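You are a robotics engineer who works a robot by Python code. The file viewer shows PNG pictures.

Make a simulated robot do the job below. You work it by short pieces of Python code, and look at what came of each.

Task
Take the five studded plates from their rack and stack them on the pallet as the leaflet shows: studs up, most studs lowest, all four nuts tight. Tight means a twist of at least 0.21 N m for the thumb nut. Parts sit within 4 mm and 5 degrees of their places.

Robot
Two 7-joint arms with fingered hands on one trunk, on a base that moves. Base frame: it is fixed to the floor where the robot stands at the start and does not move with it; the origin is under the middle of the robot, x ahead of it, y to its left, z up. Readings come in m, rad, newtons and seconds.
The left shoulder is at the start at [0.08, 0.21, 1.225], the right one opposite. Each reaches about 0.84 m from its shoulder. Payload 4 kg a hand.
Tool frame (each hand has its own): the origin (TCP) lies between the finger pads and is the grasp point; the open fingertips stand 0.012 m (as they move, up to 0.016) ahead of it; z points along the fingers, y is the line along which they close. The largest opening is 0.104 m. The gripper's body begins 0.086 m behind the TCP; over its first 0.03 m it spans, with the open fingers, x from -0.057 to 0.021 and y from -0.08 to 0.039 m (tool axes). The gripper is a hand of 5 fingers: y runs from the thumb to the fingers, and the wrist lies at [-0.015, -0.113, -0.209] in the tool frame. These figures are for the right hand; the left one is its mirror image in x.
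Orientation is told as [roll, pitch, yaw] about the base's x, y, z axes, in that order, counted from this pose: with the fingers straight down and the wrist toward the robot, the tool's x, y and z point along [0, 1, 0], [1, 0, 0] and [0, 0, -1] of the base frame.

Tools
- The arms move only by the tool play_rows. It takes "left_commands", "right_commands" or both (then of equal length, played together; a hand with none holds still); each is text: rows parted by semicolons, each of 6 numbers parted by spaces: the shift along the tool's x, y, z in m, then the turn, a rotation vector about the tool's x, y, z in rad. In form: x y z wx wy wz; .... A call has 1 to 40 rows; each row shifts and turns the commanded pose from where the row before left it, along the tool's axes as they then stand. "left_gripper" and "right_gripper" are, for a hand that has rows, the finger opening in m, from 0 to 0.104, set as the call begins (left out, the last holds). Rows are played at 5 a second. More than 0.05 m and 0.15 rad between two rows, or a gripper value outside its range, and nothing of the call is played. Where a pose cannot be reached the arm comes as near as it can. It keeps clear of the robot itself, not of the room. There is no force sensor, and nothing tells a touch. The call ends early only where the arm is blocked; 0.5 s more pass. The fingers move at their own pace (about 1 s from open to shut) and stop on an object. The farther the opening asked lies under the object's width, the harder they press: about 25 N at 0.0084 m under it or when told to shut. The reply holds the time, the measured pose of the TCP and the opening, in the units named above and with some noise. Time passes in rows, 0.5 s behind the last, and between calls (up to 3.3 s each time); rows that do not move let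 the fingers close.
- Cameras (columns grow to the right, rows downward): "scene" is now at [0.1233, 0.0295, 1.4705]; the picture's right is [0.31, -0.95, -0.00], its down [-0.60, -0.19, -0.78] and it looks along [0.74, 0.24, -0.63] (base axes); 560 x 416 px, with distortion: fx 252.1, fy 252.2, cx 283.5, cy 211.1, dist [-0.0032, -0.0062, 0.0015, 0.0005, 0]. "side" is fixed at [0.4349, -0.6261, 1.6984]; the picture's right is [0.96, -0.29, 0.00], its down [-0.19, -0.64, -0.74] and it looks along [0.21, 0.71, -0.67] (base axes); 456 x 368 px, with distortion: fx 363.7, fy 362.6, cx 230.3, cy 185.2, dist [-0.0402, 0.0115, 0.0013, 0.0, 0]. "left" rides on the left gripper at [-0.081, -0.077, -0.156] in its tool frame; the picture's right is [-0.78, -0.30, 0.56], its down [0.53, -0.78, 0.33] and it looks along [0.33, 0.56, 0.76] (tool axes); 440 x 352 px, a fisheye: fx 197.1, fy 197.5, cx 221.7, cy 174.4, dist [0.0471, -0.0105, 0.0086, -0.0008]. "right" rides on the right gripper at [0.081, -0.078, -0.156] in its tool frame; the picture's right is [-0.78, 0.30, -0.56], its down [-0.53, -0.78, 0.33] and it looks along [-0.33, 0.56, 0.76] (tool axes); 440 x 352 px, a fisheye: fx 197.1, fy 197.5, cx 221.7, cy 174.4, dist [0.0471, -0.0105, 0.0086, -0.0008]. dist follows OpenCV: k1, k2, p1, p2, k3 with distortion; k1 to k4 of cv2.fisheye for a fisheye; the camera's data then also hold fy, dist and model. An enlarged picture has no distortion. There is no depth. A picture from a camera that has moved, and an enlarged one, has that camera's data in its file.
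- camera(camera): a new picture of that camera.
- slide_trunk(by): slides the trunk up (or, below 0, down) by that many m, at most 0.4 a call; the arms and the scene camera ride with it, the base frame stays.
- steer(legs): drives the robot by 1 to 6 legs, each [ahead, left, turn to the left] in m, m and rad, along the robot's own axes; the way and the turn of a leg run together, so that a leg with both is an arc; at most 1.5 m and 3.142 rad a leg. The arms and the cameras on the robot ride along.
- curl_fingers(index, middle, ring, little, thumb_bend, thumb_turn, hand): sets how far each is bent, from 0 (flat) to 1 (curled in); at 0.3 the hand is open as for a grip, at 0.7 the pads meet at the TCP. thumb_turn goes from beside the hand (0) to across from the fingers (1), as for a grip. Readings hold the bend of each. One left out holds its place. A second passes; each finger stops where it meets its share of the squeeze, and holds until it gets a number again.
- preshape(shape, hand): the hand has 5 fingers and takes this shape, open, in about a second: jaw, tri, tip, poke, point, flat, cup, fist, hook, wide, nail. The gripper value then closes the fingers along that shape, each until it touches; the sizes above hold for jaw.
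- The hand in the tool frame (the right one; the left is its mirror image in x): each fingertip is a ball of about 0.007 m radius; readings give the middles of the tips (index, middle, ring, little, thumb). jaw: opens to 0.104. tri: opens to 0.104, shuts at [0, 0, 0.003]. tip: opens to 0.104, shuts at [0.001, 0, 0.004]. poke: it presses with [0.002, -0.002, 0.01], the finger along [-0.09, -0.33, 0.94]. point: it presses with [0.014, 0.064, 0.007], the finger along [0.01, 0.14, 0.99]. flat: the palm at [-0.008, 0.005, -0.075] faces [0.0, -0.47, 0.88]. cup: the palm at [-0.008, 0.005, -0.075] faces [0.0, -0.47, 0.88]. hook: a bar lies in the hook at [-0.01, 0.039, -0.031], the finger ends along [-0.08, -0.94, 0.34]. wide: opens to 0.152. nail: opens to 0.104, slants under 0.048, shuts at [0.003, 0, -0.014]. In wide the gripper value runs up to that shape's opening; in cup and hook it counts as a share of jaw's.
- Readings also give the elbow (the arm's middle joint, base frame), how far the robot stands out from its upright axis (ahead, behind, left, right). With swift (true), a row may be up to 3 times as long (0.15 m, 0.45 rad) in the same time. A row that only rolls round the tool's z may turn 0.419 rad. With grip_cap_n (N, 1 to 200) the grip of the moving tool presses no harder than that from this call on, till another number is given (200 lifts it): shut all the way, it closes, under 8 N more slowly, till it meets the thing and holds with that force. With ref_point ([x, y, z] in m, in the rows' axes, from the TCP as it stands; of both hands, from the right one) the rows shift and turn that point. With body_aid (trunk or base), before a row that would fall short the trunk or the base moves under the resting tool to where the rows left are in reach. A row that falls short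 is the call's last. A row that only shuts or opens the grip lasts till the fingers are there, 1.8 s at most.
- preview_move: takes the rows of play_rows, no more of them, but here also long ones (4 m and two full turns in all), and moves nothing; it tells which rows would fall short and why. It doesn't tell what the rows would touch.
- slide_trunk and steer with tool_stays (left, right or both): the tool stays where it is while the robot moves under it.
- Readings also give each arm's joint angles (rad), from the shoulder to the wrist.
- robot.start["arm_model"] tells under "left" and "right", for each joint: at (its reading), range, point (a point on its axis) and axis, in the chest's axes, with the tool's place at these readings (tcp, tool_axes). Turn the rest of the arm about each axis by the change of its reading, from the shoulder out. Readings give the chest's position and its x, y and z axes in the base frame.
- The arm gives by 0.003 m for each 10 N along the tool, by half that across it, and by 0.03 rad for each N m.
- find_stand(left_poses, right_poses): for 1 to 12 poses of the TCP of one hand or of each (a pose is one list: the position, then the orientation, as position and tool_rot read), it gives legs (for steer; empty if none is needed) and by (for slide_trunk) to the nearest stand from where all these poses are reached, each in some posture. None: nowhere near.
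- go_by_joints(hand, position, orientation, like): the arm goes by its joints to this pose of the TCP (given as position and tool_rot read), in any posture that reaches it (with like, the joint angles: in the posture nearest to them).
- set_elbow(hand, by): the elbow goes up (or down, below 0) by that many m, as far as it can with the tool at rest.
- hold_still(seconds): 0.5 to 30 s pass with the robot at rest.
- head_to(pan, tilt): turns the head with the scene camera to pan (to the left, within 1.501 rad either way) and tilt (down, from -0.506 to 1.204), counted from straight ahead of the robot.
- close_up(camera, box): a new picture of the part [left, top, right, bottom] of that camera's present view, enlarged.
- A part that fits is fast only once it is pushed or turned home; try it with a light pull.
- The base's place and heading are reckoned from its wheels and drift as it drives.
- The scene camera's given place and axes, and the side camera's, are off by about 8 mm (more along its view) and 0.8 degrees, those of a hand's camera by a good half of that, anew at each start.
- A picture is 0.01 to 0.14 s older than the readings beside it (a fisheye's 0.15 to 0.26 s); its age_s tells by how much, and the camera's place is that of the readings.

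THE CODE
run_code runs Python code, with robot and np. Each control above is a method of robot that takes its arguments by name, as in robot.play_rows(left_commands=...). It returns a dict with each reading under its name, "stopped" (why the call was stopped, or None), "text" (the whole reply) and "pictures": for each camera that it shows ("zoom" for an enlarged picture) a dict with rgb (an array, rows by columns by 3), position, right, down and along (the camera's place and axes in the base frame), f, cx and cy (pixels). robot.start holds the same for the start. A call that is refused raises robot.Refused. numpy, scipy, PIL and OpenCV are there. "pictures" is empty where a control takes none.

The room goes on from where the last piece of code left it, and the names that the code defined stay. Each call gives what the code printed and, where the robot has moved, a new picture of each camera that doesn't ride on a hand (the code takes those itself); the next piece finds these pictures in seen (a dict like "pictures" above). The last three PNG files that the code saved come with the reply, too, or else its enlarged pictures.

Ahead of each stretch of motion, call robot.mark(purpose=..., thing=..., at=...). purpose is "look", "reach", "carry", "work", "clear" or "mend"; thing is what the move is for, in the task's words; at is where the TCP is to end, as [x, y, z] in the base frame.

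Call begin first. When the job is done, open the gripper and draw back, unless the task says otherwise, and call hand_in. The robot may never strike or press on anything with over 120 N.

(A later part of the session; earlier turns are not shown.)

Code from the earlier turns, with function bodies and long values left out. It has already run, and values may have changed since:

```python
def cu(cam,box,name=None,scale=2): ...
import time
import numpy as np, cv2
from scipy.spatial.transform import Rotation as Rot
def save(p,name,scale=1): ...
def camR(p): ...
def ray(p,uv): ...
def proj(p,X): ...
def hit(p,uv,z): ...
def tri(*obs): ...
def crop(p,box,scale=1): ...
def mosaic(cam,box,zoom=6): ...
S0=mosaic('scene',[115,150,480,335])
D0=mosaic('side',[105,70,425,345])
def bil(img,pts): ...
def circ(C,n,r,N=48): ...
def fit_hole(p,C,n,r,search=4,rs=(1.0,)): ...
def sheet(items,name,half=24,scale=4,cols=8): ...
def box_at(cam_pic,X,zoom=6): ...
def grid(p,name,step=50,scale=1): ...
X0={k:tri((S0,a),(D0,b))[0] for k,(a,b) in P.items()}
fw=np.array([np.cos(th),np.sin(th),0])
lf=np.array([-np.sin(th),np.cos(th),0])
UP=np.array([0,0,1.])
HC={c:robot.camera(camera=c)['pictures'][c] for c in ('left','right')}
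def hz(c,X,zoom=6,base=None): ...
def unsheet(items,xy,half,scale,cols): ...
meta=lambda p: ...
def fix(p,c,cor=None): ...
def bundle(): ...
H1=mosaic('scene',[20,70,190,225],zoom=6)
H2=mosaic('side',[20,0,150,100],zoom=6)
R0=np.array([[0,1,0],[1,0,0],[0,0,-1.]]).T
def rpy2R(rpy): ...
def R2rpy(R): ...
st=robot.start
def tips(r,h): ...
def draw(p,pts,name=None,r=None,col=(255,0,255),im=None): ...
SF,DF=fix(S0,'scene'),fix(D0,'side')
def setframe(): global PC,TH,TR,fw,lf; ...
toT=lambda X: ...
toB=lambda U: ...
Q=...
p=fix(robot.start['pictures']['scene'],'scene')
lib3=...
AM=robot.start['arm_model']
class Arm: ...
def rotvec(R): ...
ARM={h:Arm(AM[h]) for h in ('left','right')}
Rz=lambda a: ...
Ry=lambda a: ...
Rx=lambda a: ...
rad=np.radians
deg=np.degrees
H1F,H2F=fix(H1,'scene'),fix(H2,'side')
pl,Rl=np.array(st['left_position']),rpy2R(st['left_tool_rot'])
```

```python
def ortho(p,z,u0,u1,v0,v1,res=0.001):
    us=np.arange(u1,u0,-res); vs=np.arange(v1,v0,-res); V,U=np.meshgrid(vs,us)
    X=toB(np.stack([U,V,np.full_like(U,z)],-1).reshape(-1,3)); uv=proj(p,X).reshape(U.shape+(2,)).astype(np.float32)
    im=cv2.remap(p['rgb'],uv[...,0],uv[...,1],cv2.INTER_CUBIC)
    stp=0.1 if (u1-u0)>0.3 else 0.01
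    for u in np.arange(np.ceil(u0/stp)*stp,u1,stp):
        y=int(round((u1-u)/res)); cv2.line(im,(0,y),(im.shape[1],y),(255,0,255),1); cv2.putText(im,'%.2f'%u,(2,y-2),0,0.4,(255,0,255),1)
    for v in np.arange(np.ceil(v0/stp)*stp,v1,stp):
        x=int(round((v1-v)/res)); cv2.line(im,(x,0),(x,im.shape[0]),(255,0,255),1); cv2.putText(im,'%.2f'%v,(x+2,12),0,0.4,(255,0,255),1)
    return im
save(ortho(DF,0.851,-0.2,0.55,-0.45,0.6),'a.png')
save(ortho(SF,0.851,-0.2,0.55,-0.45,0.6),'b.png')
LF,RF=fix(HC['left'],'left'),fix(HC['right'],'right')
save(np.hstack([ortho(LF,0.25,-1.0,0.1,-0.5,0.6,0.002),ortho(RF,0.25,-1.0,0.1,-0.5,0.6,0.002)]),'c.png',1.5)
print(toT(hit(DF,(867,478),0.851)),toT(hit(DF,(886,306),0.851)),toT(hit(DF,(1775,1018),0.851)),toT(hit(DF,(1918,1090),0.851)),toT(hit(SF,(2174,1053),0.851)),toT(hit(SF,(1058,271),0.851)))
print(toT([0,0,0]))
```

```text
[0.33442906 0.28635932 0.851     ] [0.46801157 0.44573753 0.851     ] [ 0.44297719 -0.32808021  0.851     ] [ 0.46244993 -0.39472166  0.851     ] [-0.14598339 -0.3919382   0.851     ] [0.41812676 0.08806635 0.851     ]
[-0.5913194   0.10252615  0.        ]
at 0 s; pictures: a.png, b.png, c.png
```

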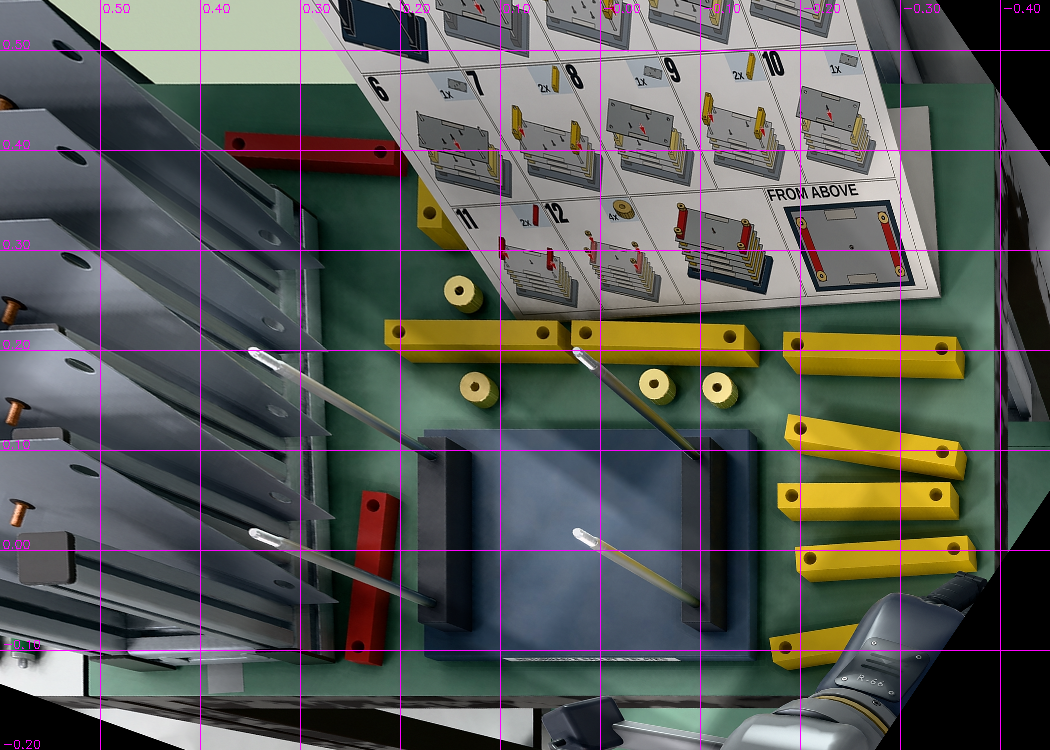

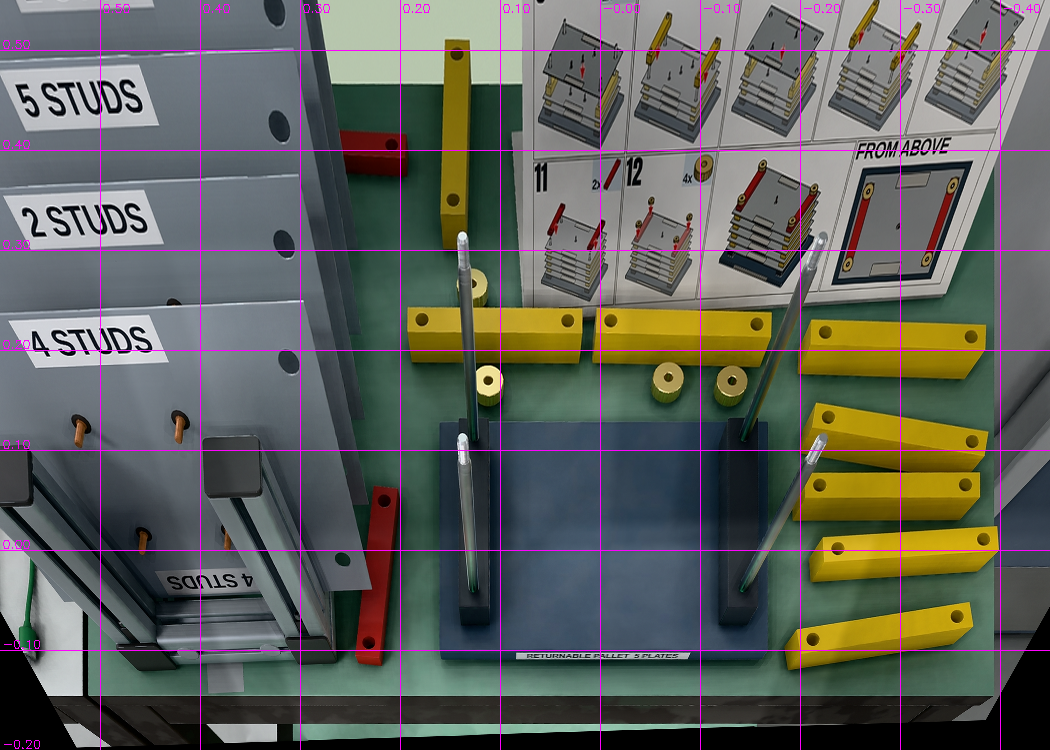

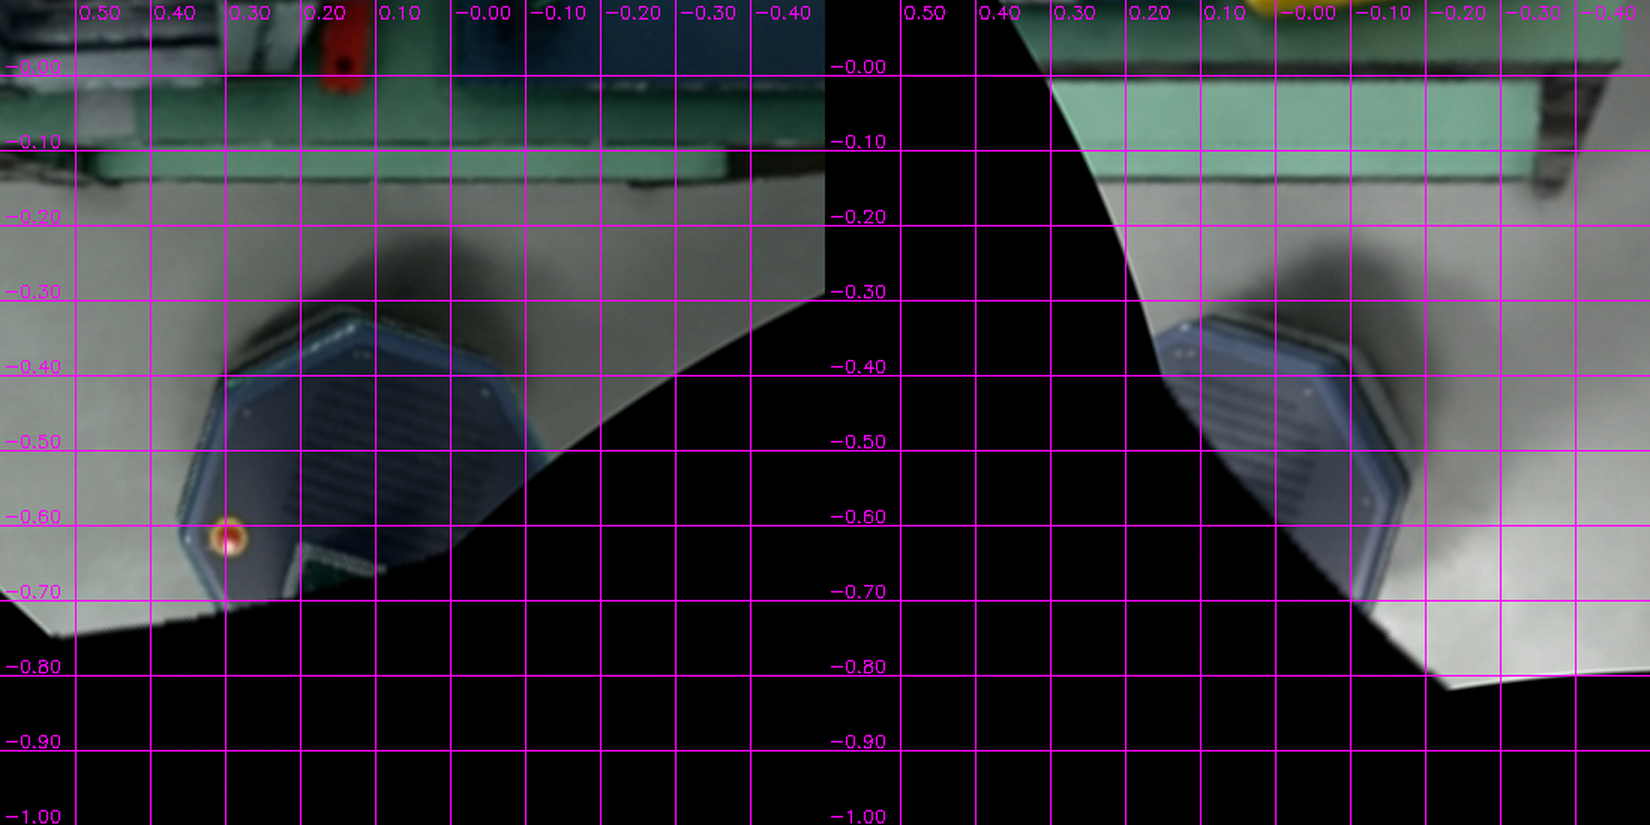

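```python
lib4=r'''
def seg(a,b,ra,rb,n): 
    t=np.linspace(0,1,n)[:,None]; return np.c_[np.array(a)*(1-t)+np.array(b)*t,ra*(1-t)+rb*t]
_hc={}
def hand_sph(h,w):
    key=(h,round(w,4))
    if key in _hc: return _hc[key]
    s=w/0.104; L=[]; tag=[]
    def add(a,t): L.append(np.atleast_2d(a)); tag.extend([t]*len(L[-1]))
    for mcp,op,sh in (((0.008,0.028,-0.078),(0.006,0.059,0.003),(0.006,0.007,0.004)),((-0.011,0.029,-0.08),(-0.011,0.059,0.004),(-0.011,0.007,0.004)),((-0.029,0.028,-0.08),(-0.028,0.06,0),(-0.027,0.008,0)),((-0.047,0.022,-0.083),(-0.043,0.057,-0.019),(-0.042,0.01,-0.012))):
        mcp=np.array(mcp); tp=np.array(sh)*(1-s)+np.array(op)*s; pip=mcp+(tp-mcp)*0.53+[0,0.002+0.007*(1-s),0]
        add(seg(mcp,pip,0.011,0.009,4),1); add(seg(pip,tp,0.009,0.0072,6)[1:],0)
    b=np.array([0.002,-0.029,-0.09]); tp=np.array([0,-0.008,0.003])*(1-s)+np.array([0,-0.06,0.002])*s; m=b+(tp-b)*0.45+[0,-0.002-0.006*(1-s),0]
    add(seg(b,m,0.017,0.013,4),1); add(seg(m,tp,0.012,0.008,7)[1:],0)
    for x in (0.005,-0.018,-0.041): add(seg((x,0.02,-0.088),(x*0.6-0.006,-0.035,-0.115),0.015,0.023,5),1)
    add([[-0.015,-0.055,-0.131,0.038],[-0.015,-0.073,-0.155,0.04],[-0.015,-0.092,-0.18,0.04]],2)
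    add([[0.081,-0.086,-0.168,0.024],[0.05,-0.09,-0.175,0.014],[0.06,-0.105,-0.19,0.012]],3)
    S=np.vstack(L)
    if h=='left': S[:,0]*=-1
    _hc[key]=(S,np.array(tag)); return _hc[key]
def arm_sph(h,q,w):
    t,R,P,A=ARM[h].fk(q); S,tag=hand_sph(h,w)
    H=np.c_[S[:,:3]@R.T+t,S[:,3]]
    B=np.vstack([np.c_[P[5]+np.array([-0.018,0.018])[:,None]*A[5],[0.05,0.05]],seg(P[5],P[3],0.046,0.052,8)[1:],seg(P[3],P[1],0.062,0.062,6)])
    return np.vstack([H,B]),np.r_[tag,[4]*9,[5]*6]
def chest(r): return np.array(r['chest position']),np.array(r['chest axes']).T
def draw_sph(p,S,name=None,im=None,col=(255,0,255)):
    im=p['rgb'].copy() if im is None else im
    for s in S:
        d=(s[:3]-p['position'])@np.array(p['along'])
        if d<s[3]+0.02: continue
        pl=proj(p,circ(s[:3],s[:3]-p['position'],s[3],24))
        if np.abs(pl).max()<1e4: cv2.polylines(im,[np.round(pl).astype(np.int32)],True,col,1)
    if name: save(im,name)
    return im
def now_sph(r,h):
    c,Rc=chest(r); S,tag=arm_sph(h,np.array(r[h+'_joint angles']),r[h+'_grip_width']); S[:,:3]=S[:,:3]@Rc.T+c; return S
'''
open('/workdir/lib3.py','w').write(lib4); exec(lib4)
draw_sph(H1F,now_sph(st,'left'),'a.png'); draw_sph(H2F,now_sph(st,'left'),'b.png')
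q=fix(crop(st['pictures']['side'],[0,200,456,368],3),'side'); draw_sph(q,now_sph(st,'right'),'c.png')
```

```text
at 0 s; pictures: a.png, b.png, c.png
```

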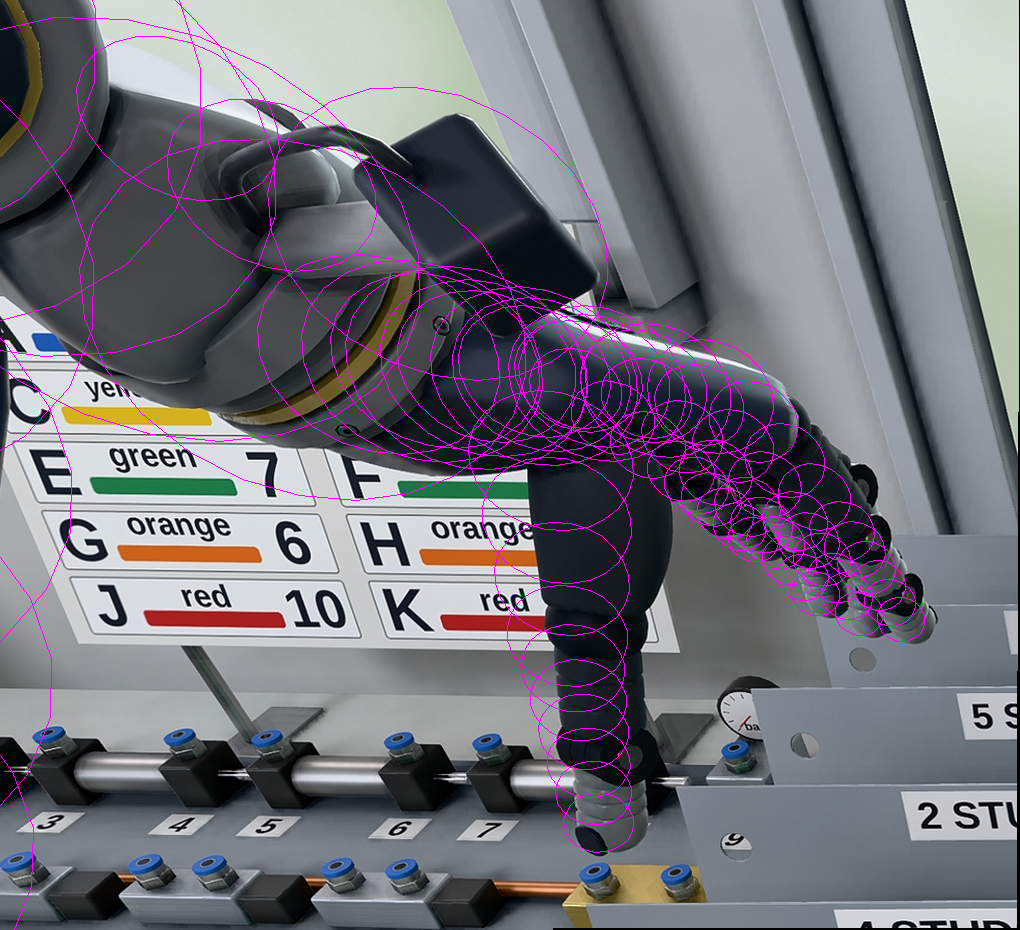

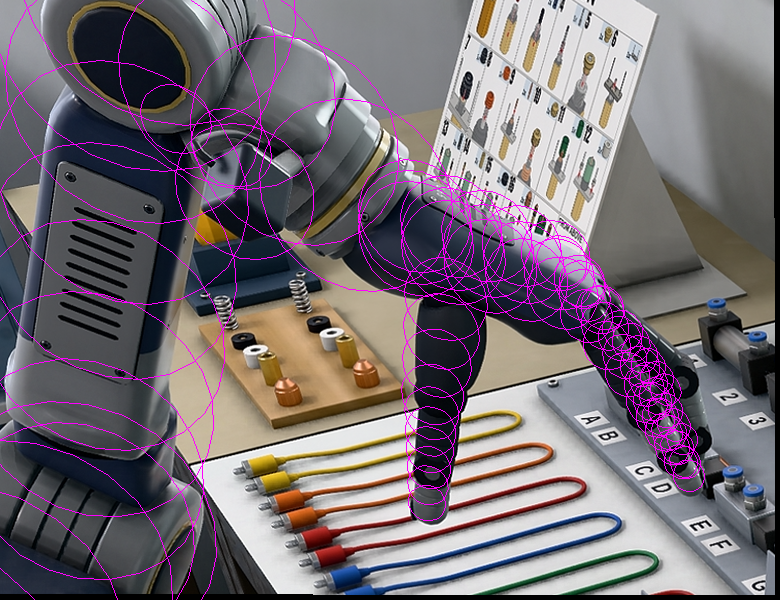

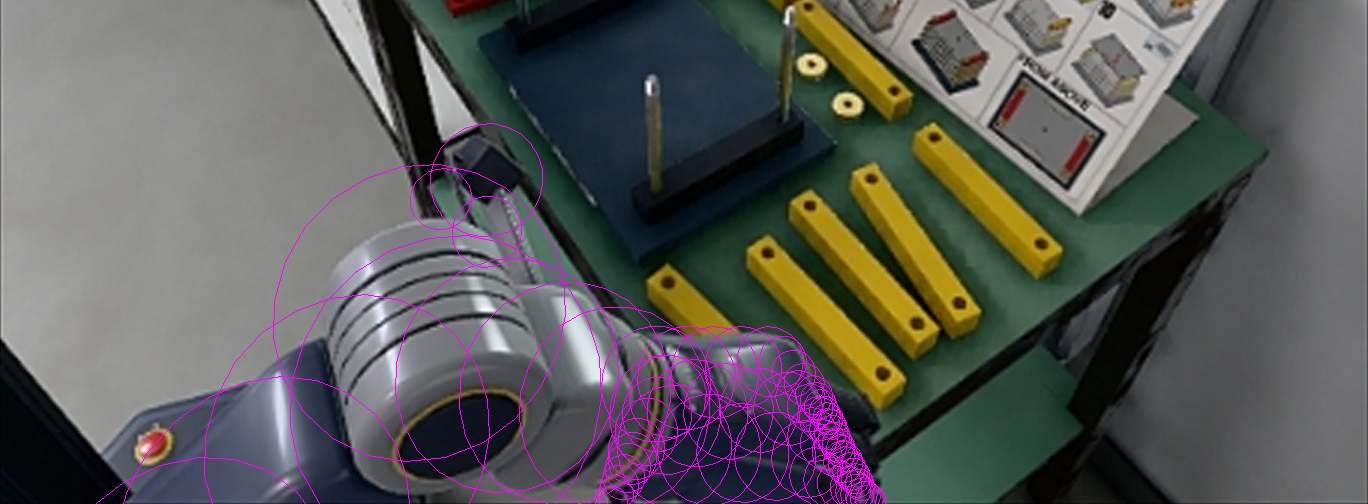

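```python
lib4=lib4.replace("b=np.array([0.002,-0.029,-0.09])","b=np.array([0.009,-0.029,-0.09])").replace("[[-0.015,-0.055,-0.131,0.038],[-0.015,-0.073,-0.155,0.04],[-0.015,-0.092,-0.18,0.04]]","[[-0.015,-0.054,-0.13,0.032],[-0.015,-0.072,-0.154,0.036],[-0.015,-0.09,-0.178,0.036]]").replace("[[0.081,-0.086,-0.168,0.024],[0.05,-0.09,-0.175,0.014],[0.06,-0.105,-0.19,0.012]]","[[0.085,-0.086,-0.168,0.021],[0.055,-0.086,-0.17,0.011],[0.033,-0.083,-0.167,0.011],[0.07,-0.1,-0.187,0.009]]").replace("np.array([-0.018,0.018])[:,None]*A[5],[0.05,0.05]","np.array([-0.014,0.014])[:,None]*A[5],[0.046,0.046]")
open('/workdir/lib3.py','w').write(lib4); exec(lib4)
ZT=0.851
# environment in the pallet frame: name -> (centre, R, half sizes)
ENV={}
def addbox(n,c,hs,R=np.eye(3)): ENV[n]=(np.array(c,float),np.array(R,float),np.array(hs,float))
addbox('table',(0.162,0.06,ZT-0.04),(0.306,0.453,0.04))
addbox('table2',(0.162,1.0,ZT-0.02),(0.306,0.487,0.06))
addbox('wall',(0.62,0.3,1.2),(0.1,1.5,1.2))
addbox('pallet',(0,0,0.8605),(0.112,0.16,0.0095))
for s_,n in ((1,'L'),(-1,'R')):
    addbox('rail'+n,(0,s_*0.1243,0.884),(0.088,0.0145,0.014))
    for t_,m in ((-1,'N'),(1,'F')): addbox('rod'+m+n,(t_*0.0697,s_*0.1243,0.972),(0.005,0.005,0.0747))
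ryaw=np.arctan2(0.0105,0.2484); RR=Rz(ryaw)
PL={}
lean=rad(13.8)
for i in range(1,6):
    top=(toT(X0['p%dTL'%i])+toT(X0['p%dTR'%i]))/2
    Rp=RR@Ry(lean-np.pi/2)   # plate axes: x up the plate, y left, z normal toward the studs
    PL[i]=(top-Rp[:,0]*0.06975,Rp); addbox('plate%d'%i,PL[i][0],(0.0995,0.144,0.001),Rp); addbox('studs%d'%i,PL[i][0]+Rp[:,2]*0.009,(0.045,0.039,0.009),Rp)
rc=np.array([-0.0929,0.3635,0])
for j in range(6):
    for s_ in (-1,1): addbox('post%d%d'%(j,s_),rc+RR@[j*0.0797+(0 if j else 0),s_*0.08,0.9487],(0.0185,0.0185,0.098),RR)
addbox('rackbase',rc+RR@[0.205,0,0.871],(0.228,0.1,0.02),RR)
a,b,c=np.array([0.231,0.078,0.852]),np.array([0.249,-0.342,0.852]),np.array([0.375,0.085,1.116])
ey=(a-b)/np.linalg.norm(a-b); ex=c-a; ex-=ey*(ex@ey); Lx=np.linalg.norm(ex); ex/=Lx; ez=np.cross(ex,ey)
addbox('leaflet',(a+b)/2+ex*Lx/2-ez*0.004,(Lx/2,0.212,0.004),np.array([ex,ey,ez]).T)
addbox('leafback',(0.39,-0.122,0.92),(0.04,0.21,0.07),Rz(0.043))
BAR={}
for k in ['Y%d'%i for i in range(8)]+['R1','R2']:
    a,b=toT(X0[k+'a']),toT(X0[k+'b']); hh=(a[2]-ZT)/2; c=(a+b)/2-[0,0,hh]; an=np.arctan2((b-a)[1],(b-a)[0])
    BAR[k]=(c,an); addbox(k,c,(0.084,0.0118,hh),Rz(an))
for k in ('N1','N2','N3','N4'): addbox(k,toT(X0[k])-[0,0,0.008],(0.015,0.015,0.008))
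def pack(env,skip=()):
    ks=[k for k in env if not any(k.startswith(s) for s in skip)]
    return ks,np.array([env[k][0] for k in ks]),np.array([env[k][1] for k in ks]),np.array([env[k][2] for k in ks])
def sdf(E,S):
    ks,C,R,Hs=E
    d=np.abs(np.einsum('nkj,kji->nki',S[:,None,:3]-C,R))-Hs
    return np.linalg.norm(np.maximum(d,0),axis=2)+np.minimum(d.max(2),0)-S[:,3:4]
def draw_env(p,env,name=None,im=None,only=None):
    im=p['rgb'].copy() if im is None else im
    sg=np.array([[a,b,c] for a in(-1,1) for b in(-1,1) for c in(-1,1)])
    for k,(c,R,hs) in env.items():
        if k in('wall','table2') or (only and not any(k.startswith(o) for o in only)): continue
        uv=np.round(proj(p,toB(c+(sg*hs)@R.T))).astype(int)
        for i in range(8):
            for j in range(i):
                if (sg[i]!=sg[j]).sum()==1: cv2.line(im,tuple(map(int,uv[i])),tuple(map(int,uv[j])),(255,0,255),1)
    if name: save(im,name)
    return im
draw_env(DF,ENV,'a.png')
```

```text
at 0 s; pictures: a.png
```

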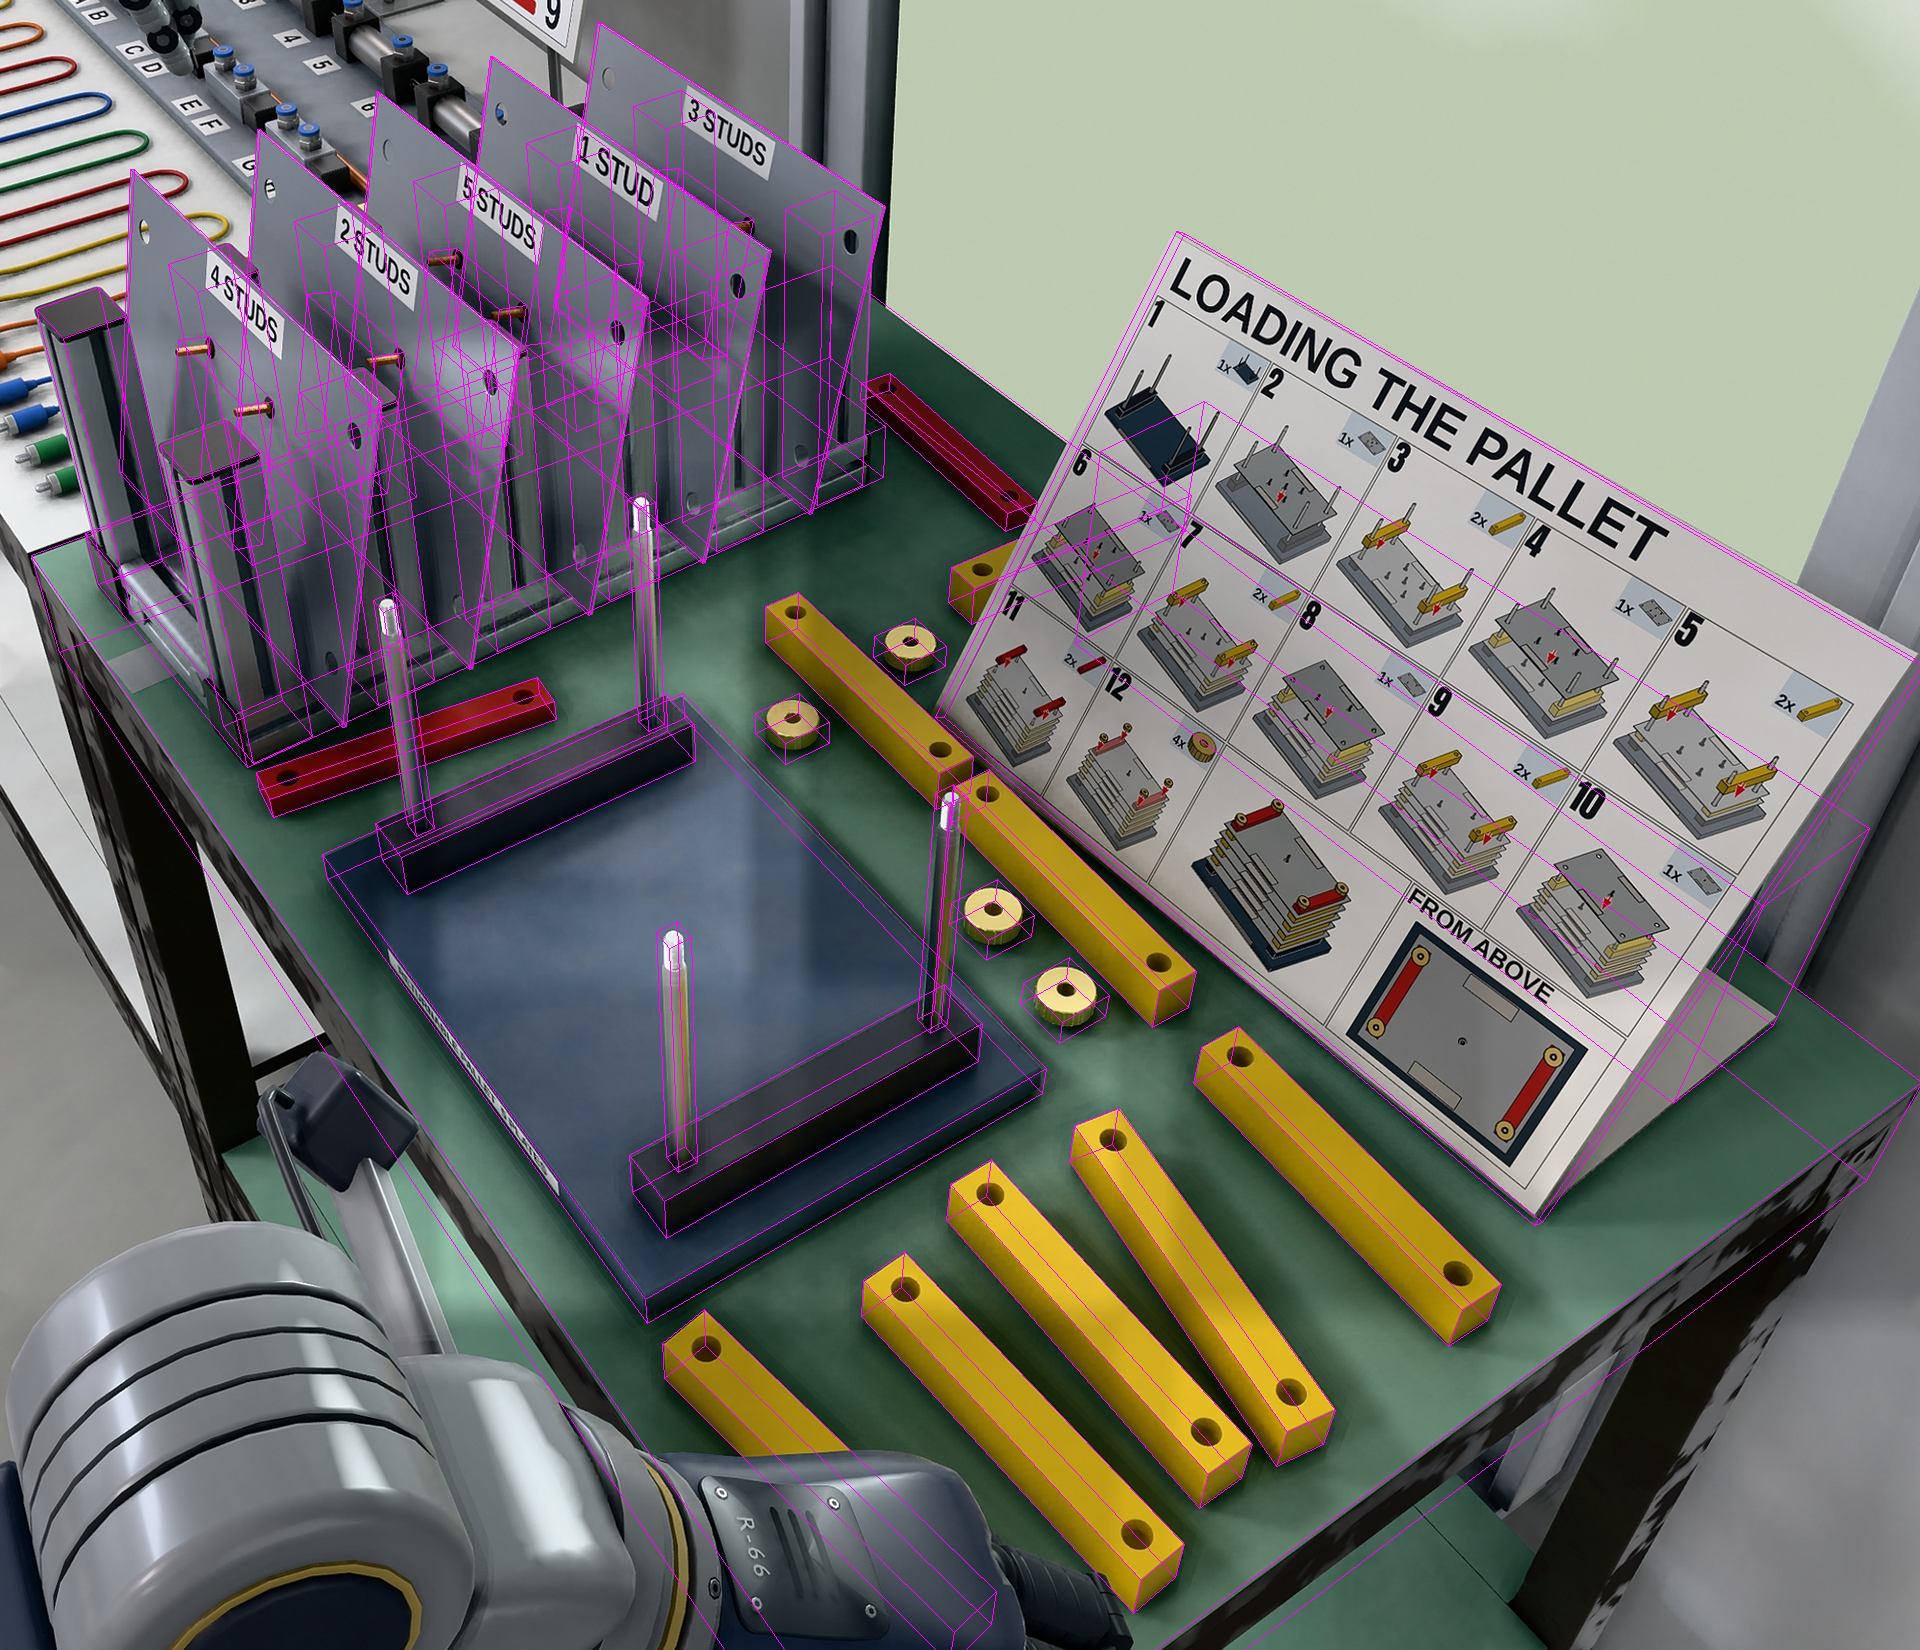

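```python
def Ryz(y,z): y=np.array(y,float); z=np.array(z,float); return np.array([np.cross(y,z),y,z]).T
def pickpose(i,d=0.04,lift=0):
    c,Rp=PL[i]; return c+Rp[:,0]*(0.0995-d+lift),Ryz(-Rp[:,2],-Rp[:,0])
def placepose(z,d=0.04,dl=rad(12)):
    return np.array([-0.0995+d,0,z]),Ryz((np.sin(dl),0,-np.cos(dl)),(np.cos(dl),0,np.sin(dl)))
def down(yaw=0,tx=0,ty=0): return Rz(yaw)@R0@Rx(tx)@Ry(ty)
def selfclear(S,tag):
    m=tag<5; X=S[m]
    d1=np.hypot(np.maximum(np.hypot(X[:,0]+0.01,np.maximum(np.abs(X[:,1])-0.03,0))-0.115,0),np.maximum(X[:,2]-0.08,0))-X[:,3]
    d2=np.linalg.norm(X[:,:3]-[0.02,0,0.25],axis=1)-0.12-X[:,3]
    return min(d1.min(),d2.min())
rng=np.random.default_rng(0)
def sols(h,stand,p,R,n=12,w=0.03,E=None,seeds=None):
    u,v,hd,z=stand; Rc=Rz(hd); c=np.array([u,v,z]); pc=Rc.T@(p-c); Rr=Rc.T@R; A=ARM[h]; out=[]
    wr=pc+Rr@np.array([0.015 if h=='left' else -0.015,-0.1135,-0.209])
    if np.linalg.norm(wr-A.p[1])>0.6: return out
    for k in range(n):
        q0=seeds[k] if seeds is not None and k<len(seeds) else np.r_[rng.uniform(-0.5,1.3),rng.uniform(0.3,1.6),rng.uniform(-1.5,1),1.4,rng.uniform(-2.5,2.5),rng.uniform(-1.5,1.5),rng.uniform(-2.5,2.5)]
        q,e=A.ik(pc,Rr,q0,50,mid=0.15,margin=0.04)
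        if e>1e-3: continue
        S,tag=arm_sph(h,q,w); sc=selfclear(S,tag); S[:,:3]=S[:,:3]@Rc.T+c
        ec=sdf(E,S[tag>=4]).min() if E else 1
        mg=np.minimum(q-A.rng[:,0],A.rng[:,1]-q).min()
        out.append((min(sc*5,ec*5,mg),q,sc,ec,mg))
    return sorted(out,key=lambda o:-o[0])
E0=pack(ENV)
t0=time.time()
for stand in [(-0.591,0.1025,-0.295),(-0.5,0.15,0),(-0.5,0.15,-0.3),(-0.47,0.15,-0.3),(-0.5,0.25,-0.5),(-0.47,0.05,-0.3),(-0.47,0.0,0),(-0.52,0.2,-0.6),(-0.47,-0.05,-0.2)]:
    row=[]
    for nm,(p,R),zs in (('pk3',pickpose(3),(1.3,)),('pk3up',pickpose(3,lift=0.19),(1.3,1.45)),('pk5',pickpose(5),(1.3,)),('pk4',pickpose(4),(1.3,)),('pl0',placepose(0.91),(1.1,1.225,1.3)),('pl1',placepose(1.06),(1.225,1.3,1.4))):
        b=[]
        for z in zs:
            o=sols('left',stand+(z,),p,R,8,E=E0); b.append('%.2f'%o[0][0] if o else '-')
        row.append(nm+':'+'/'.join(b))
    print(stand,row)
print(time.time()-t0)
```

```text
(-0.591, 0.1025, -0.295) ['pk3:-', 'pk3up:-/-', 'pk5:0.67', 'pk4:0.53', 'pl0:0.18/0.58/0.40', 'pl1:0.39/0.46/0.54']
(-0.5, 0.15, 0) ['pk3:-', 'pk3up:-/-', 'pk5:0.68', 'pk4:0.41', 'pl0:0.27/0.33/0.23', 'pl1:0.35/0.28/0.28']
(-0.5, 0.15, -0.3) ['pk3:0.23', 'pk3up:-/-', 'pk5:0.65', 'pk4:0.37', 'pl0:0.20/0.26/0.32', 'pl1:0.22/0.23/0.27']
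(-0.47, 0.15, -0.3) ['pk3:0.51', 'pk3up:-/-', 'pk5:0.59', 'pk4:0.39', 'pl0:0.08/0.17/0.17', 'pl1:0.14/0.21/0.15']
(-0.5, 0.25, -0.5) ['pk3:0.50', 'pk3up:-/0.04', 'pk5:0.61', 'pk4:0.34', 'pl0:0.17/0.35/0.36', 'pl1:0.20/0.29/0.30']
(-0.47, 0.05, -0.3) ['pk3:0.37', 'pk3up:-/-', 'pk5:0.48', 'pk4:0.37', 'pl0:0.12/0.17/-0.01', 'pl1:0.13/0.00/0.18']
(-0.47, 0.0, 0) ['pk3:-', 'pk3up:-/-', 'pk5:0.70', 'pk4:0.45', 'pl0:0.08/0.13/0.14', 'pl1:0.13/0.14/0.13']
(-0.52, 0.2, -0.6) ['pk3:0.55', 'pk3up:-/-', 'pk5:0.39', 'pk4:0.40', 'pl0:0.23/0.28/0.35', 'pl1:0.24/0.23/0.32']
(-0.47, -0.05, -0.2) ['pk3:-', 'pk3up:-/-', 'pk5:0.55', 'pk4:0.38', 'pl0:0.10/0.10/0.10', 'pl1:0.10/0.10/-0.22']
9.535356998443604
at 0 s; pictures: none, as the robot has not moved
```

```python
TP=0.0015; HB=0.028
seat=lambda L:0.898+L*(HB+TP)   # underside of plate L (0..4)
def stage(nplates,gone=(),red=False):
    env={k:v for k,v in ENV.items() if k not in gone}
    for i in (5,4,3,2,1)[:nplates]: env.pop('plate%d'%i); env.pop('studs%d'%i)
    if nplates:
        top=seat(nplates-1)+TP
        env['stack']=(np.array([0,0,(0.898+top)/2]),np.eye(3),np.array([0.0995,0.144,(top-0.898)/2]))
        env['stackstuds']=(np.array([0,0,top+0.009]),np.eye(3),np.array([0.045,0.039,0.009]))
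    return env
def hclear(h,p,R,w,E,tagmin=0):
    S,tag=hand_sph(h,w); S=np.c_[S[:,:3]@R.T+p,S[:,3]]
    wr=p+R@np.array([0.015 if h=='left' else -0.015,-0.1135,-0.209]); S=np.vstack([S,np.r_[wr,0.054]]); tag=np.r_[tag,4]
    d=sdf(E,S[tag>=tagmin]); i,j=np.unravel_index(d.argmin(),d.shape); return d[i,j],E[0][j],tag[tag>=tagmin][i],wr
def bar_options(k,env,hands=('left','right'),show=4,txs=(0,-7,-14),tys=(-30,-20,-10,0,10,20,30),ss=(-0.04,-0.03,-0.02,-0.01,0,0.01,0.02,0.03,0.04),dy=(0,)):
    c,an=BAR[k]; E=pack(env,('table',k,'N')); out=[]
    for h in hands:
        for fl in (0,1):
            yaw0=(an+np.pi/2+fl*np.pi+np.pi)%(2*np.pi)-np.pi
            if abs(yaw0)>rad(125): continue
            for d_ in dy:
              for tx in txs:
                for ty in tys:
                    for s in ss:
                        R=down(yaw0+rad(d_),rad(tx),rad(ty)); p=c+s*np.array([np.cos(an),np.sin(an),0])+[0,0,0.004]
                        d,n,tg,wr=hclear(h,p,R,0.036,E,1)
                        out.append((round(d,3),n,int(tg),h,round(deg(yaw0)+d_),tx,ty,s,wr.round(3)))
    return out
print((down(0,rad(-14))@[0,-0.1135,-0.209]).round(3),(down(0,0,rad(20))@[0,-0.1135,-0.209]).round(3))
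for k,npl in (('Y2',1),('Y1',1),('Y3',2),('Y4',3),('Y0',4),('R1',5),('R2',5)):
    o=bar_options(k,stage(npl))
    ok=[x for x in o if x[0]>=0.008]
    ok.sort(key=lambda x:abs(x[5])/7+abs(x[6])/10+abs(x[7])/0.015)
    print(k,len(ok))
    for h in ('left','right'):
        for x in [y for y in ok if y[3]==h][:4]: print('   ',x)
```

```text
[-0.161  0.     0.175] [-0.113 -0.071  0.196]
Y2 130
    (np.float64(0.016), 'rodFR', 4, 'left', -2, 0, 0, 0, array([ 0.084, -0.058,  1.078]))
    (np.float64(0.014), 'rodFR', 3, 'left', -2, 0, 0, -0.01, array([ 0.084, -0.048,  1.078]))
    (np.float64(0.014), 'rodFR', 3, 'left', -2, 0, -10, 0, array([ 0.085, -0.022,  1.072]))
    (np.float64(0.014), 'rodFR', 3, 'left', -2, 0, 0, -0.02, array([ 0.084, -0.038,  1.078]))
    (np.float64(0.021), 'leaflet', 1, 'right', -2, 0, -10, 0, array([ 0.084, -0.051,  1.077]))
    (np.float64(0.02), 'leaflet', 1, 'right', -2, 0, -10, -0.01, array([ 0.084, -0.041,  1.077]))
    (np.float64(0.012), 'rodFR', 4, 'right', -2, 0, -10, 0.01, array([ 0.084, -0.061,  1.077]))
    (np.float64(0.019), 'leaflet', 1, 'right', -2, 0, -20, 0, array([ 0.085, -0.015,  1.07 ]))
Y1 82
    (np.float64(0.013), 'leaflet', 1, 'left', 0, 0, 20, 0, array([0.085, 0.048, 1.07 ]))
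    (np.float64(0.01), 'rodFL', 4, 'left', 0, 0, 10, 0.02, array([0.085, 0.064, 1.077]))
    (np.float64(0.012), 'rodFL', 4, 'left', 0, 0, 20, -0.01, array([0.085, 0.058, 1.07 ]))
    (np.float64(0.013), 'leaflet', 1, 'left', 0, 0, 20, 0.01, array([0.085, 0.038, 1.07 ]))
    (np.float64(0.014), 'leaflet', 1, 'right', 0, 0, 10, 0, array([0.085, 0.055, 1.072]))
    (np.float64(0.014), 'leaflet', 1, 'right', 0, 0, 10, 0.01, array([0.085, 0.045, 1.072]))
    (np.float64(0.013), 'rodFL', 4, 'right', 0, 0, 0, 0.03, array([0.085, 0.061, 1.078]))
    (np.float64(0.011), 'leaflet', 1, 'right', 0, 0, 20, 0, array([0.085, 0.02 , 1.06 ]))
Y3 293
    (np.float64(0.04), 'leaflet', 1, 'left', -2, 0, 0, 0, array([ 0.072, -0.262,  1.078]))
    (np.float64(0.039), 'leaflet', 1, 'left', -2, 0, 0, -0.01, array([ 0.073, -0.252,  1.078]))
    (np.float64(0.04), 'leaflet', 1, 'left', -2, 0, 0, 0.01, array([ 0.072, -0.272,  1.078]))
    (np.float64(0.037), 'leaflet', 1, 'left', -2, 0, -10, 0, array([ 0.073, -0.226,  1.072]))
    (np.float64(0.04), 'leaflet', 1, 'right', -2, 0, 0, 0, array([ 0.071, -0.292,  1.078]))
    (np.float64(0.039), 'leaflet', 1, 'right', -2, 0, 0, -0.01, array([ 0.072, -0.282,  1.078]))
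    (np.float64(0.041), 'leaflet', 1, 'right', -2, 0, 0, 0.01, array([ 0.071, -0.302,  1.078]))
    (np.float64(0.025), 'rodFR', 3, 'right', -2, 0, -10, 0, array([ 0.073, -0.256,  1.077]))
Y4 290
    (np.float64(0.026), 'Y5', 1, 'left', -9, 0, 0, 0, array([-0.015, -0.249,  1.078]))
    (np.float64(0.026), 'Y5', 1, 'left', -9, 0, 0, -0.01, array([-0.013, -0.239,  1.078]))
    (np.float64(0.026), 'Y5', 1, 'left', -9, 0, 0, 0.01, array([-0.016, -0.259,  1.078]))
    (np.float64(0.027), 'Y5', 1, 'left', -9, 0, -10, 0, array([-0.009, -0.214,  1.072]))
    (np.float64(0.026), 'Y5', 1, 'right', -9, 0, 0, 0, array([-0.02 , -0.279,  1.078]))
    (np.float64(0.027), 'Y5', 1, 'right', -9, 0, 0, -0.01, array([-0.018, -0.269,  1.078]))
    (np.float64(0.026), 'Y5', 1, 'right', -9, 0, 0, 0.01, array([-0.021, -0.289,  1.078]))
    (np.float64(0.025), 'rodFR', 3, 'right', -9, 0, -10, 0, array([-0.014, -0.243,  1.077]))
Y0 44
    (np.float64(0.011), 'leafback', 1, 'left', -91, 0, 0, 0, array([0.402, 0.256, 1.078]))
    (np.float64(0.012), 'leafback', 1, 'left', -91, 0, 0, -0.01, array([0.392, 0.257, 1.078]))
    (np.float64(0.01), 'leafback', 1, 'left', -91, 0, 0, 0.01, array([0.412, 0.256, 1.078]))
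    (np.float64(0.011), 'leafback', 1, 'left', -91, 0, -10, 0, array([0.438, 0.255, 1.072]))
    (np.float64(0.012), 'leafback', 1, 'right', -91, 0, 0, 0.01, array([0.382, 0.257, 1.078]))
    (np.float64(0.008), 'wall', 3, 'right', -91, 0, 0, 0.02, array([0.392, 0.257, 1.078]))
    (np.float64(0.01), 'wall', 3, 'right', -91, 0, -10, -0.01, array([0.398, 0.256, 1.077]))
    (np.float64(0.014), 'leafback', 1, 'right', -91, 0, -10, -0.02, array([0.388, 0.257, 1.077]))
R1 0
R2 25
    (np.float64(0.012), 'post5-1', 2, 'left', -3, 0, 20, 0.01, array([0.273, 0.215, 1.063]))
    (np.float64(0.02), 'leaflet', 3, 'left', -3, 0, 30, 0, array([0.272, 0.191, 1.05 ]))
    (np.float64(0.02), 'post5-1', 1, 'left', -3, 0, 20, 0.02, array([0.272, 0.205, 1.063]))
    (np.float64(0.013), 'post5-1', 4, 'left', -3, 0, 10, 0.04, array([0.273, 0.221, 1.07 ]))
    (np.float64(0.01), 'post5-1', 3, 'right', -3, 0, 30, 0.02, array([0.269, 0.145, 1.035]))
    (np.float64(0.015), 'Y0', 1, 'right', -3, 0, 30, 0.03, array([0.268, 0.135, 1.035]))
    (np.float64(0.01), 'post5-1', 3, 'right', -3, -7, 30, 0.02, array([0.249, 0.146, 1.02 ]))
    (np.float64(0.016), 'Y0', 1, 'right', -3, -7, 30, 0.03, array([0.248, 0.136, 1.02 ]))
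at 0 s; pictures: none, as the robot has not moved
```

```python
from scipy.interpolate import PchipInterpolator
from scipy.spatial.transform import Slerp
def track(h,stand,poses,q,w=0.0,E=None,held=None,mid=0.08):
    u,v,hd,z=stand; Rc=Rz(hd); c=np.array([u,v,z]); A=ARM[h]; Q=[]; info=[]
    for p,R in poses:
        q,e=A.ik(Rc.T@(p-c),Rc.T@R,q,25,mid=mid,margin=0.02)
        S,tag=arm_sph(h,q,w); sc=selfclear(S,tag); S[:,:3]=S[:,:3]@Rc.T+c
        ec=sdf(E,S[tag>=2]).min() if E else 1
        Q.append(q); info.append((e,np.minimum(q-A.rng[:,0],A.rng[:,1]-q).min(),sc,ec))
    return np.array(Q),np.array(info)
def lin(a,b,n):
    sl=Slerp([0,1],Rot.from_matrix([a[1],b[1]]))
    return [(a[0]+(b[0]-a[0])*t,sl(t).as_matrix()) for t in np.linspace(0,1,n+1)[1:]]
def Rplate(yaw,beta): return Rz(yaw)@R0@Rx(beta)
print(Rplate(ryaw,lean).round(3),pickpose(5)[1].round(3),Rplate(np.pi,rad(102)).round(3),placepose(1)[1].round(3))
def swing(i,sgn,d=0.04,dl=12,n=36,zt=1.28,pm=(0.0,0.1)):
    p0,_=pickpose(i,d,0.0); p1=p0+[0.015,0,0.2]
    key=np.array([[*p0,ryaw,lean],[*(p0+[0.02,0,0.1]),ryaw,lean-0.05],[*p1,ryaw,lean-0.1],[p1[0]-0.03,0.27,zt,sgn*rad(25),rad(25)],[pm[0]+0.03,pm[1]+0.03,zt-0.02,sgn*rad(90),rad(45)],[-0.05,0.02,1.18,sgn*rad(155),rad(75)],[-0.0995+d,0,1.1,sgn*np.pi,rad(90+dl)],[-0.0995+d,0,0.91,sgn*np.pi,rad(90+dl)]])
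    f=PchipInterpolator([0,0.6,1.2,2.2,3.5,4.8,6,7],key)
    return [(k[:3],Rplate(k[3],k[4])) for k in f(np.linspace(0,7,56))]
ql0=np.array(st['left_joint angles'])
for stand in [(-0.591,0.1025,-0.295,1.3),(-0.48,0.17,-0.3,1.3),(-0.48,0.2,-0.2,1.3),(-0.5,0.25,-0.5,1.3),(-0.5,0.2,-0.3,1.3)]:
  for i in (5,3):
    for sgn in (1,-1):
        ps=swing(i,sgn)
        pre=lin((np.array([stand[0],stand[1],stand[3]])+Rz(stand[2])@[0.39,0.38,0.01],Rz(stand[2])@R0),ps[0],10)
        Q,inf=track('left',stand,pre+ps,ql0,E=E0)
        print(stand,i,sgn,'err %.4f margin %.2f self %.3f env %.3f jump %.2f'%(inf[:,0].max(),inf[10:,1].min(),inf[:,2].min(),inf[:,3].min(),np.abs(np.diff(Q[9:],axis=0)).max()),inf[:,0].argmax(),Q[10].round(2),Q[-1].round(2))
```

```text
[[-0.042  0.97  -0.238]
 [ 0.999  0.041 -0.01 ]
 [ 0.    -0.239 -0.971]] [[-0.042  0.97  -0.238]
 [ 0.999  0.041 -0.01 ]
 [ 0.    -0.239 -0.971]] [[-0.     0.208  0.978]
 [-1.    -0.    -0.   ]
 [ 0.    -0.978  0.208]] [[ 0.     0.208  0.978]
 [-1.     0.     0.   ]
 [ 0.    -0.978  0.208]]
(-0.591, 0.1025, -0.295, 1.3) 5 1 err 0.1918 margin 0.02 self 0.055 env 0.068 jump 1.73 55 [ 0.9   1.39 -1.28  0.86  1.14 -1.28  0.26] [-0.3   0.23 -0.59  1.22  2.11  1.13  1.54]
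(-0.591, 0.1025, -0.295, 1.3) 5 -1 err 0.0042 margin 0.02 self 0.166 env 0.068 jump 0.19 30 [ 0.9   1.39 -1.28  0.86  1.14 -1.28  0.26] [ 0.05  0.89 -1.97  1.22 -0.12 -1.51 -1.02]
(-0.591, 0.1025, -0.295, 1.3) 3 1 err 0.1918 margin 0.02 self 0.055 env 0.068 jump 1.73 55 [ 0.48  1.51 -1.12  0.05  1.15 -0.99 -0.09] [-0.3   0.23 -0.59  1.22  2.11  1.13  1.54]
(-0.591, 0.1025, -0.295, 1.3) 3 -1 err 0.1184 margin 0.02 self 0.166 env 0.068 jump 0.41 28 [ 0.48  1.51 -1.12  0.05  1.15 -0.99 -0.09] [ 0.05  0.89 -1.97  1.22 -0.12 -1.51 -1.02]
(-0.48, 0.17, -0.3, 1.3) 5 1 err 0.2645 margin 0.02 self -0.052 env 0.061 jump 2.71 59 [ 1.14  1.38 -1.45  1.51  1.11 -1.37  0.7 ] [ 1.26 -0.58 -1.74  1.11  1.3   0.95  1.62]
(-0.48, 0.17, -0.3, 1.3) 5 -1 err 0.0000 margin 0.03 self 0.094 env 0.068 jump 0.11 0 [ 1.14  1.38 -1.45  1.51  1.11 -1.37  0.7 ] [-0.48  1.05 -2.12  1.11  0.38 -1.69 -0.72]
(-0.48, 0.17, -0.3, 1.3) 3 1 err 0.2645 margin 0.02 self -0.052 env 0.061 jump 2.71 59 [ 0.63  1.44 -1.25  0.54  1.14 -1.22  0.23] [ 1.26 -0.58 -1.74  1.11  1.3   0.95  1.62]
(-0.48, 0.17, -0.3, 1.3) 3 -1 err 0.0381 margin 0.02 self 0.094 env 0.068 jump 0.32 28 [ 0.63  1.44 -1.25  0.54  1.14 -1.22  0.23] [-0.48  1.05 -2.12  1.11  0.38 -1.69 -0.72]
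(-0.48, 0.2, -0.2, 1.3) 5 1 err 0.2620 margin 0.02 self -0.004 env 0.030 jump 1.50 55 [ 0.9   1.41 -1.47  1.44  1.11 -1.36  0.78] [-1.09  0.46 -0.17  0.9   2.06  1.36  1.71]
(-0.48, 0.2, -0.2, 1.3) 5 -1 err 0.0000 margin 0.02 self 0.107 env 0.068 jump 0.12 0 [ 0.9   1.41 -1.47  1.44  1.11 -1.36  0.78] [-0.65  1.01 -1.95  0.9   0.3  -1.6  -0.86]
(-0.48, 0.2, -0.2, 1.3) 3 1 err 0.2620 margin 0.02 self -0.004 env 0.030 jump 1.50 55 [ 0.36  1.47 -1.25  0.34  1.15 -1.19  0.22] [-1.09  0.46 -0.17  0.9   2.06  1.36  1.71]
(-0.48, 0.2, -0.2, 1.3) 3 -1 err 0.0563 margin 0.02 self 0.107 env 0.068 jump 0.39 28 [ 0.36  1.47 -1.25  0.34  1.15 -1.19  0.22] [-0.65  1.01 -1.95  0.9   0.3  -1.6  -0.86]
(-0.5, 0.25, -0.5, 1.3) 5 1 err 0.2849 margin 0.02 self 0.022 env 0.047 jump 1.72 57 [ 1.25  1.38 -1.47  1.58  1.08 -1.41  0.86] [-0.88  0.47 -0.16  0.88  2.06  1.42  1.74]
(-0.5, 0.25, -0.5, 1.3) 5 -1 err 0.0000 margin 0.02 self 0.163 env 0.068 jump 0.12 0 [ 1.25  1.38 -1.47  1.58  1.08 -1.41  0.86] [-0.45  1.03 -1.99  0.88  0.4  -1.64 -0.81]
(-0.5, 0.25, -0.5, 1.3) 3 1 err 0.2849 margin 0.02 self 0.022 env 0.047 jump 1.72 57 [ 0.81  1.42 -1.27  0.67  1.09 -1.26  0.39] [-0.88  0.47 -0.16  0.88  2.06  1.42  1.74]
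(-0.5, 0.25, -0.5, 1.3) 3 -1 err 0.0345 margin 0.02 self 0.163 env 0.068 jump 0.29 28 [ 0.81  1.42 -1.27  0.67  1.09 -1.26  0.39] [-0.45  1.03 -1.99  0.88  0.4  -1.64 -0.81]
(-0.5, 0.2, -0.3, 1.3) 5 1 err 0.2634 margin 0.02 self 0.016 env 0.045 jump 1.58 56 [ 1.03  1.39 -1.45  1.43  1.11 -1.36  0.74] [-0.93  0.42 -0.25  0.96  2.09  1.37  1.7 ]
(-0.5, 0.2, -0.3, 1.3) 5 -1 err 0.0000 margin 0.02 self 0.128 env 0.068 jump 0.12 0 [ 1.03  1.39 -1.45  1.43  1.11 -1.36  0.74] [-0.51  1.01 -1.99  0.96  0.3  -1.62 -0.84]
(-0.5, 0.2, -0.3, 1.3) 3 1 err 0.2634 margin 0.02 self 0.016 env 0.045 jump 1.58 56 [ 0.47  1.47 -1.23  0.31  1.14 -1.19  0.18] [-0.93  0.42 -0.25  0.96  2.09  1.37  1.7 ]
(-0.5, 0.2, -0.3, 1.3) 3 -1 err 0.0558 margin 0.02 self 0.128 env 0.068 jump 0.28 28 [ 0.47  1.47 -1.23  0.31  1.14 -1.19  0.18] [-0.51  1.01 -1.99  0.96  0.3  -1.62 -0.84]
at 0 s; pictures: none, as the robot has not moved
```

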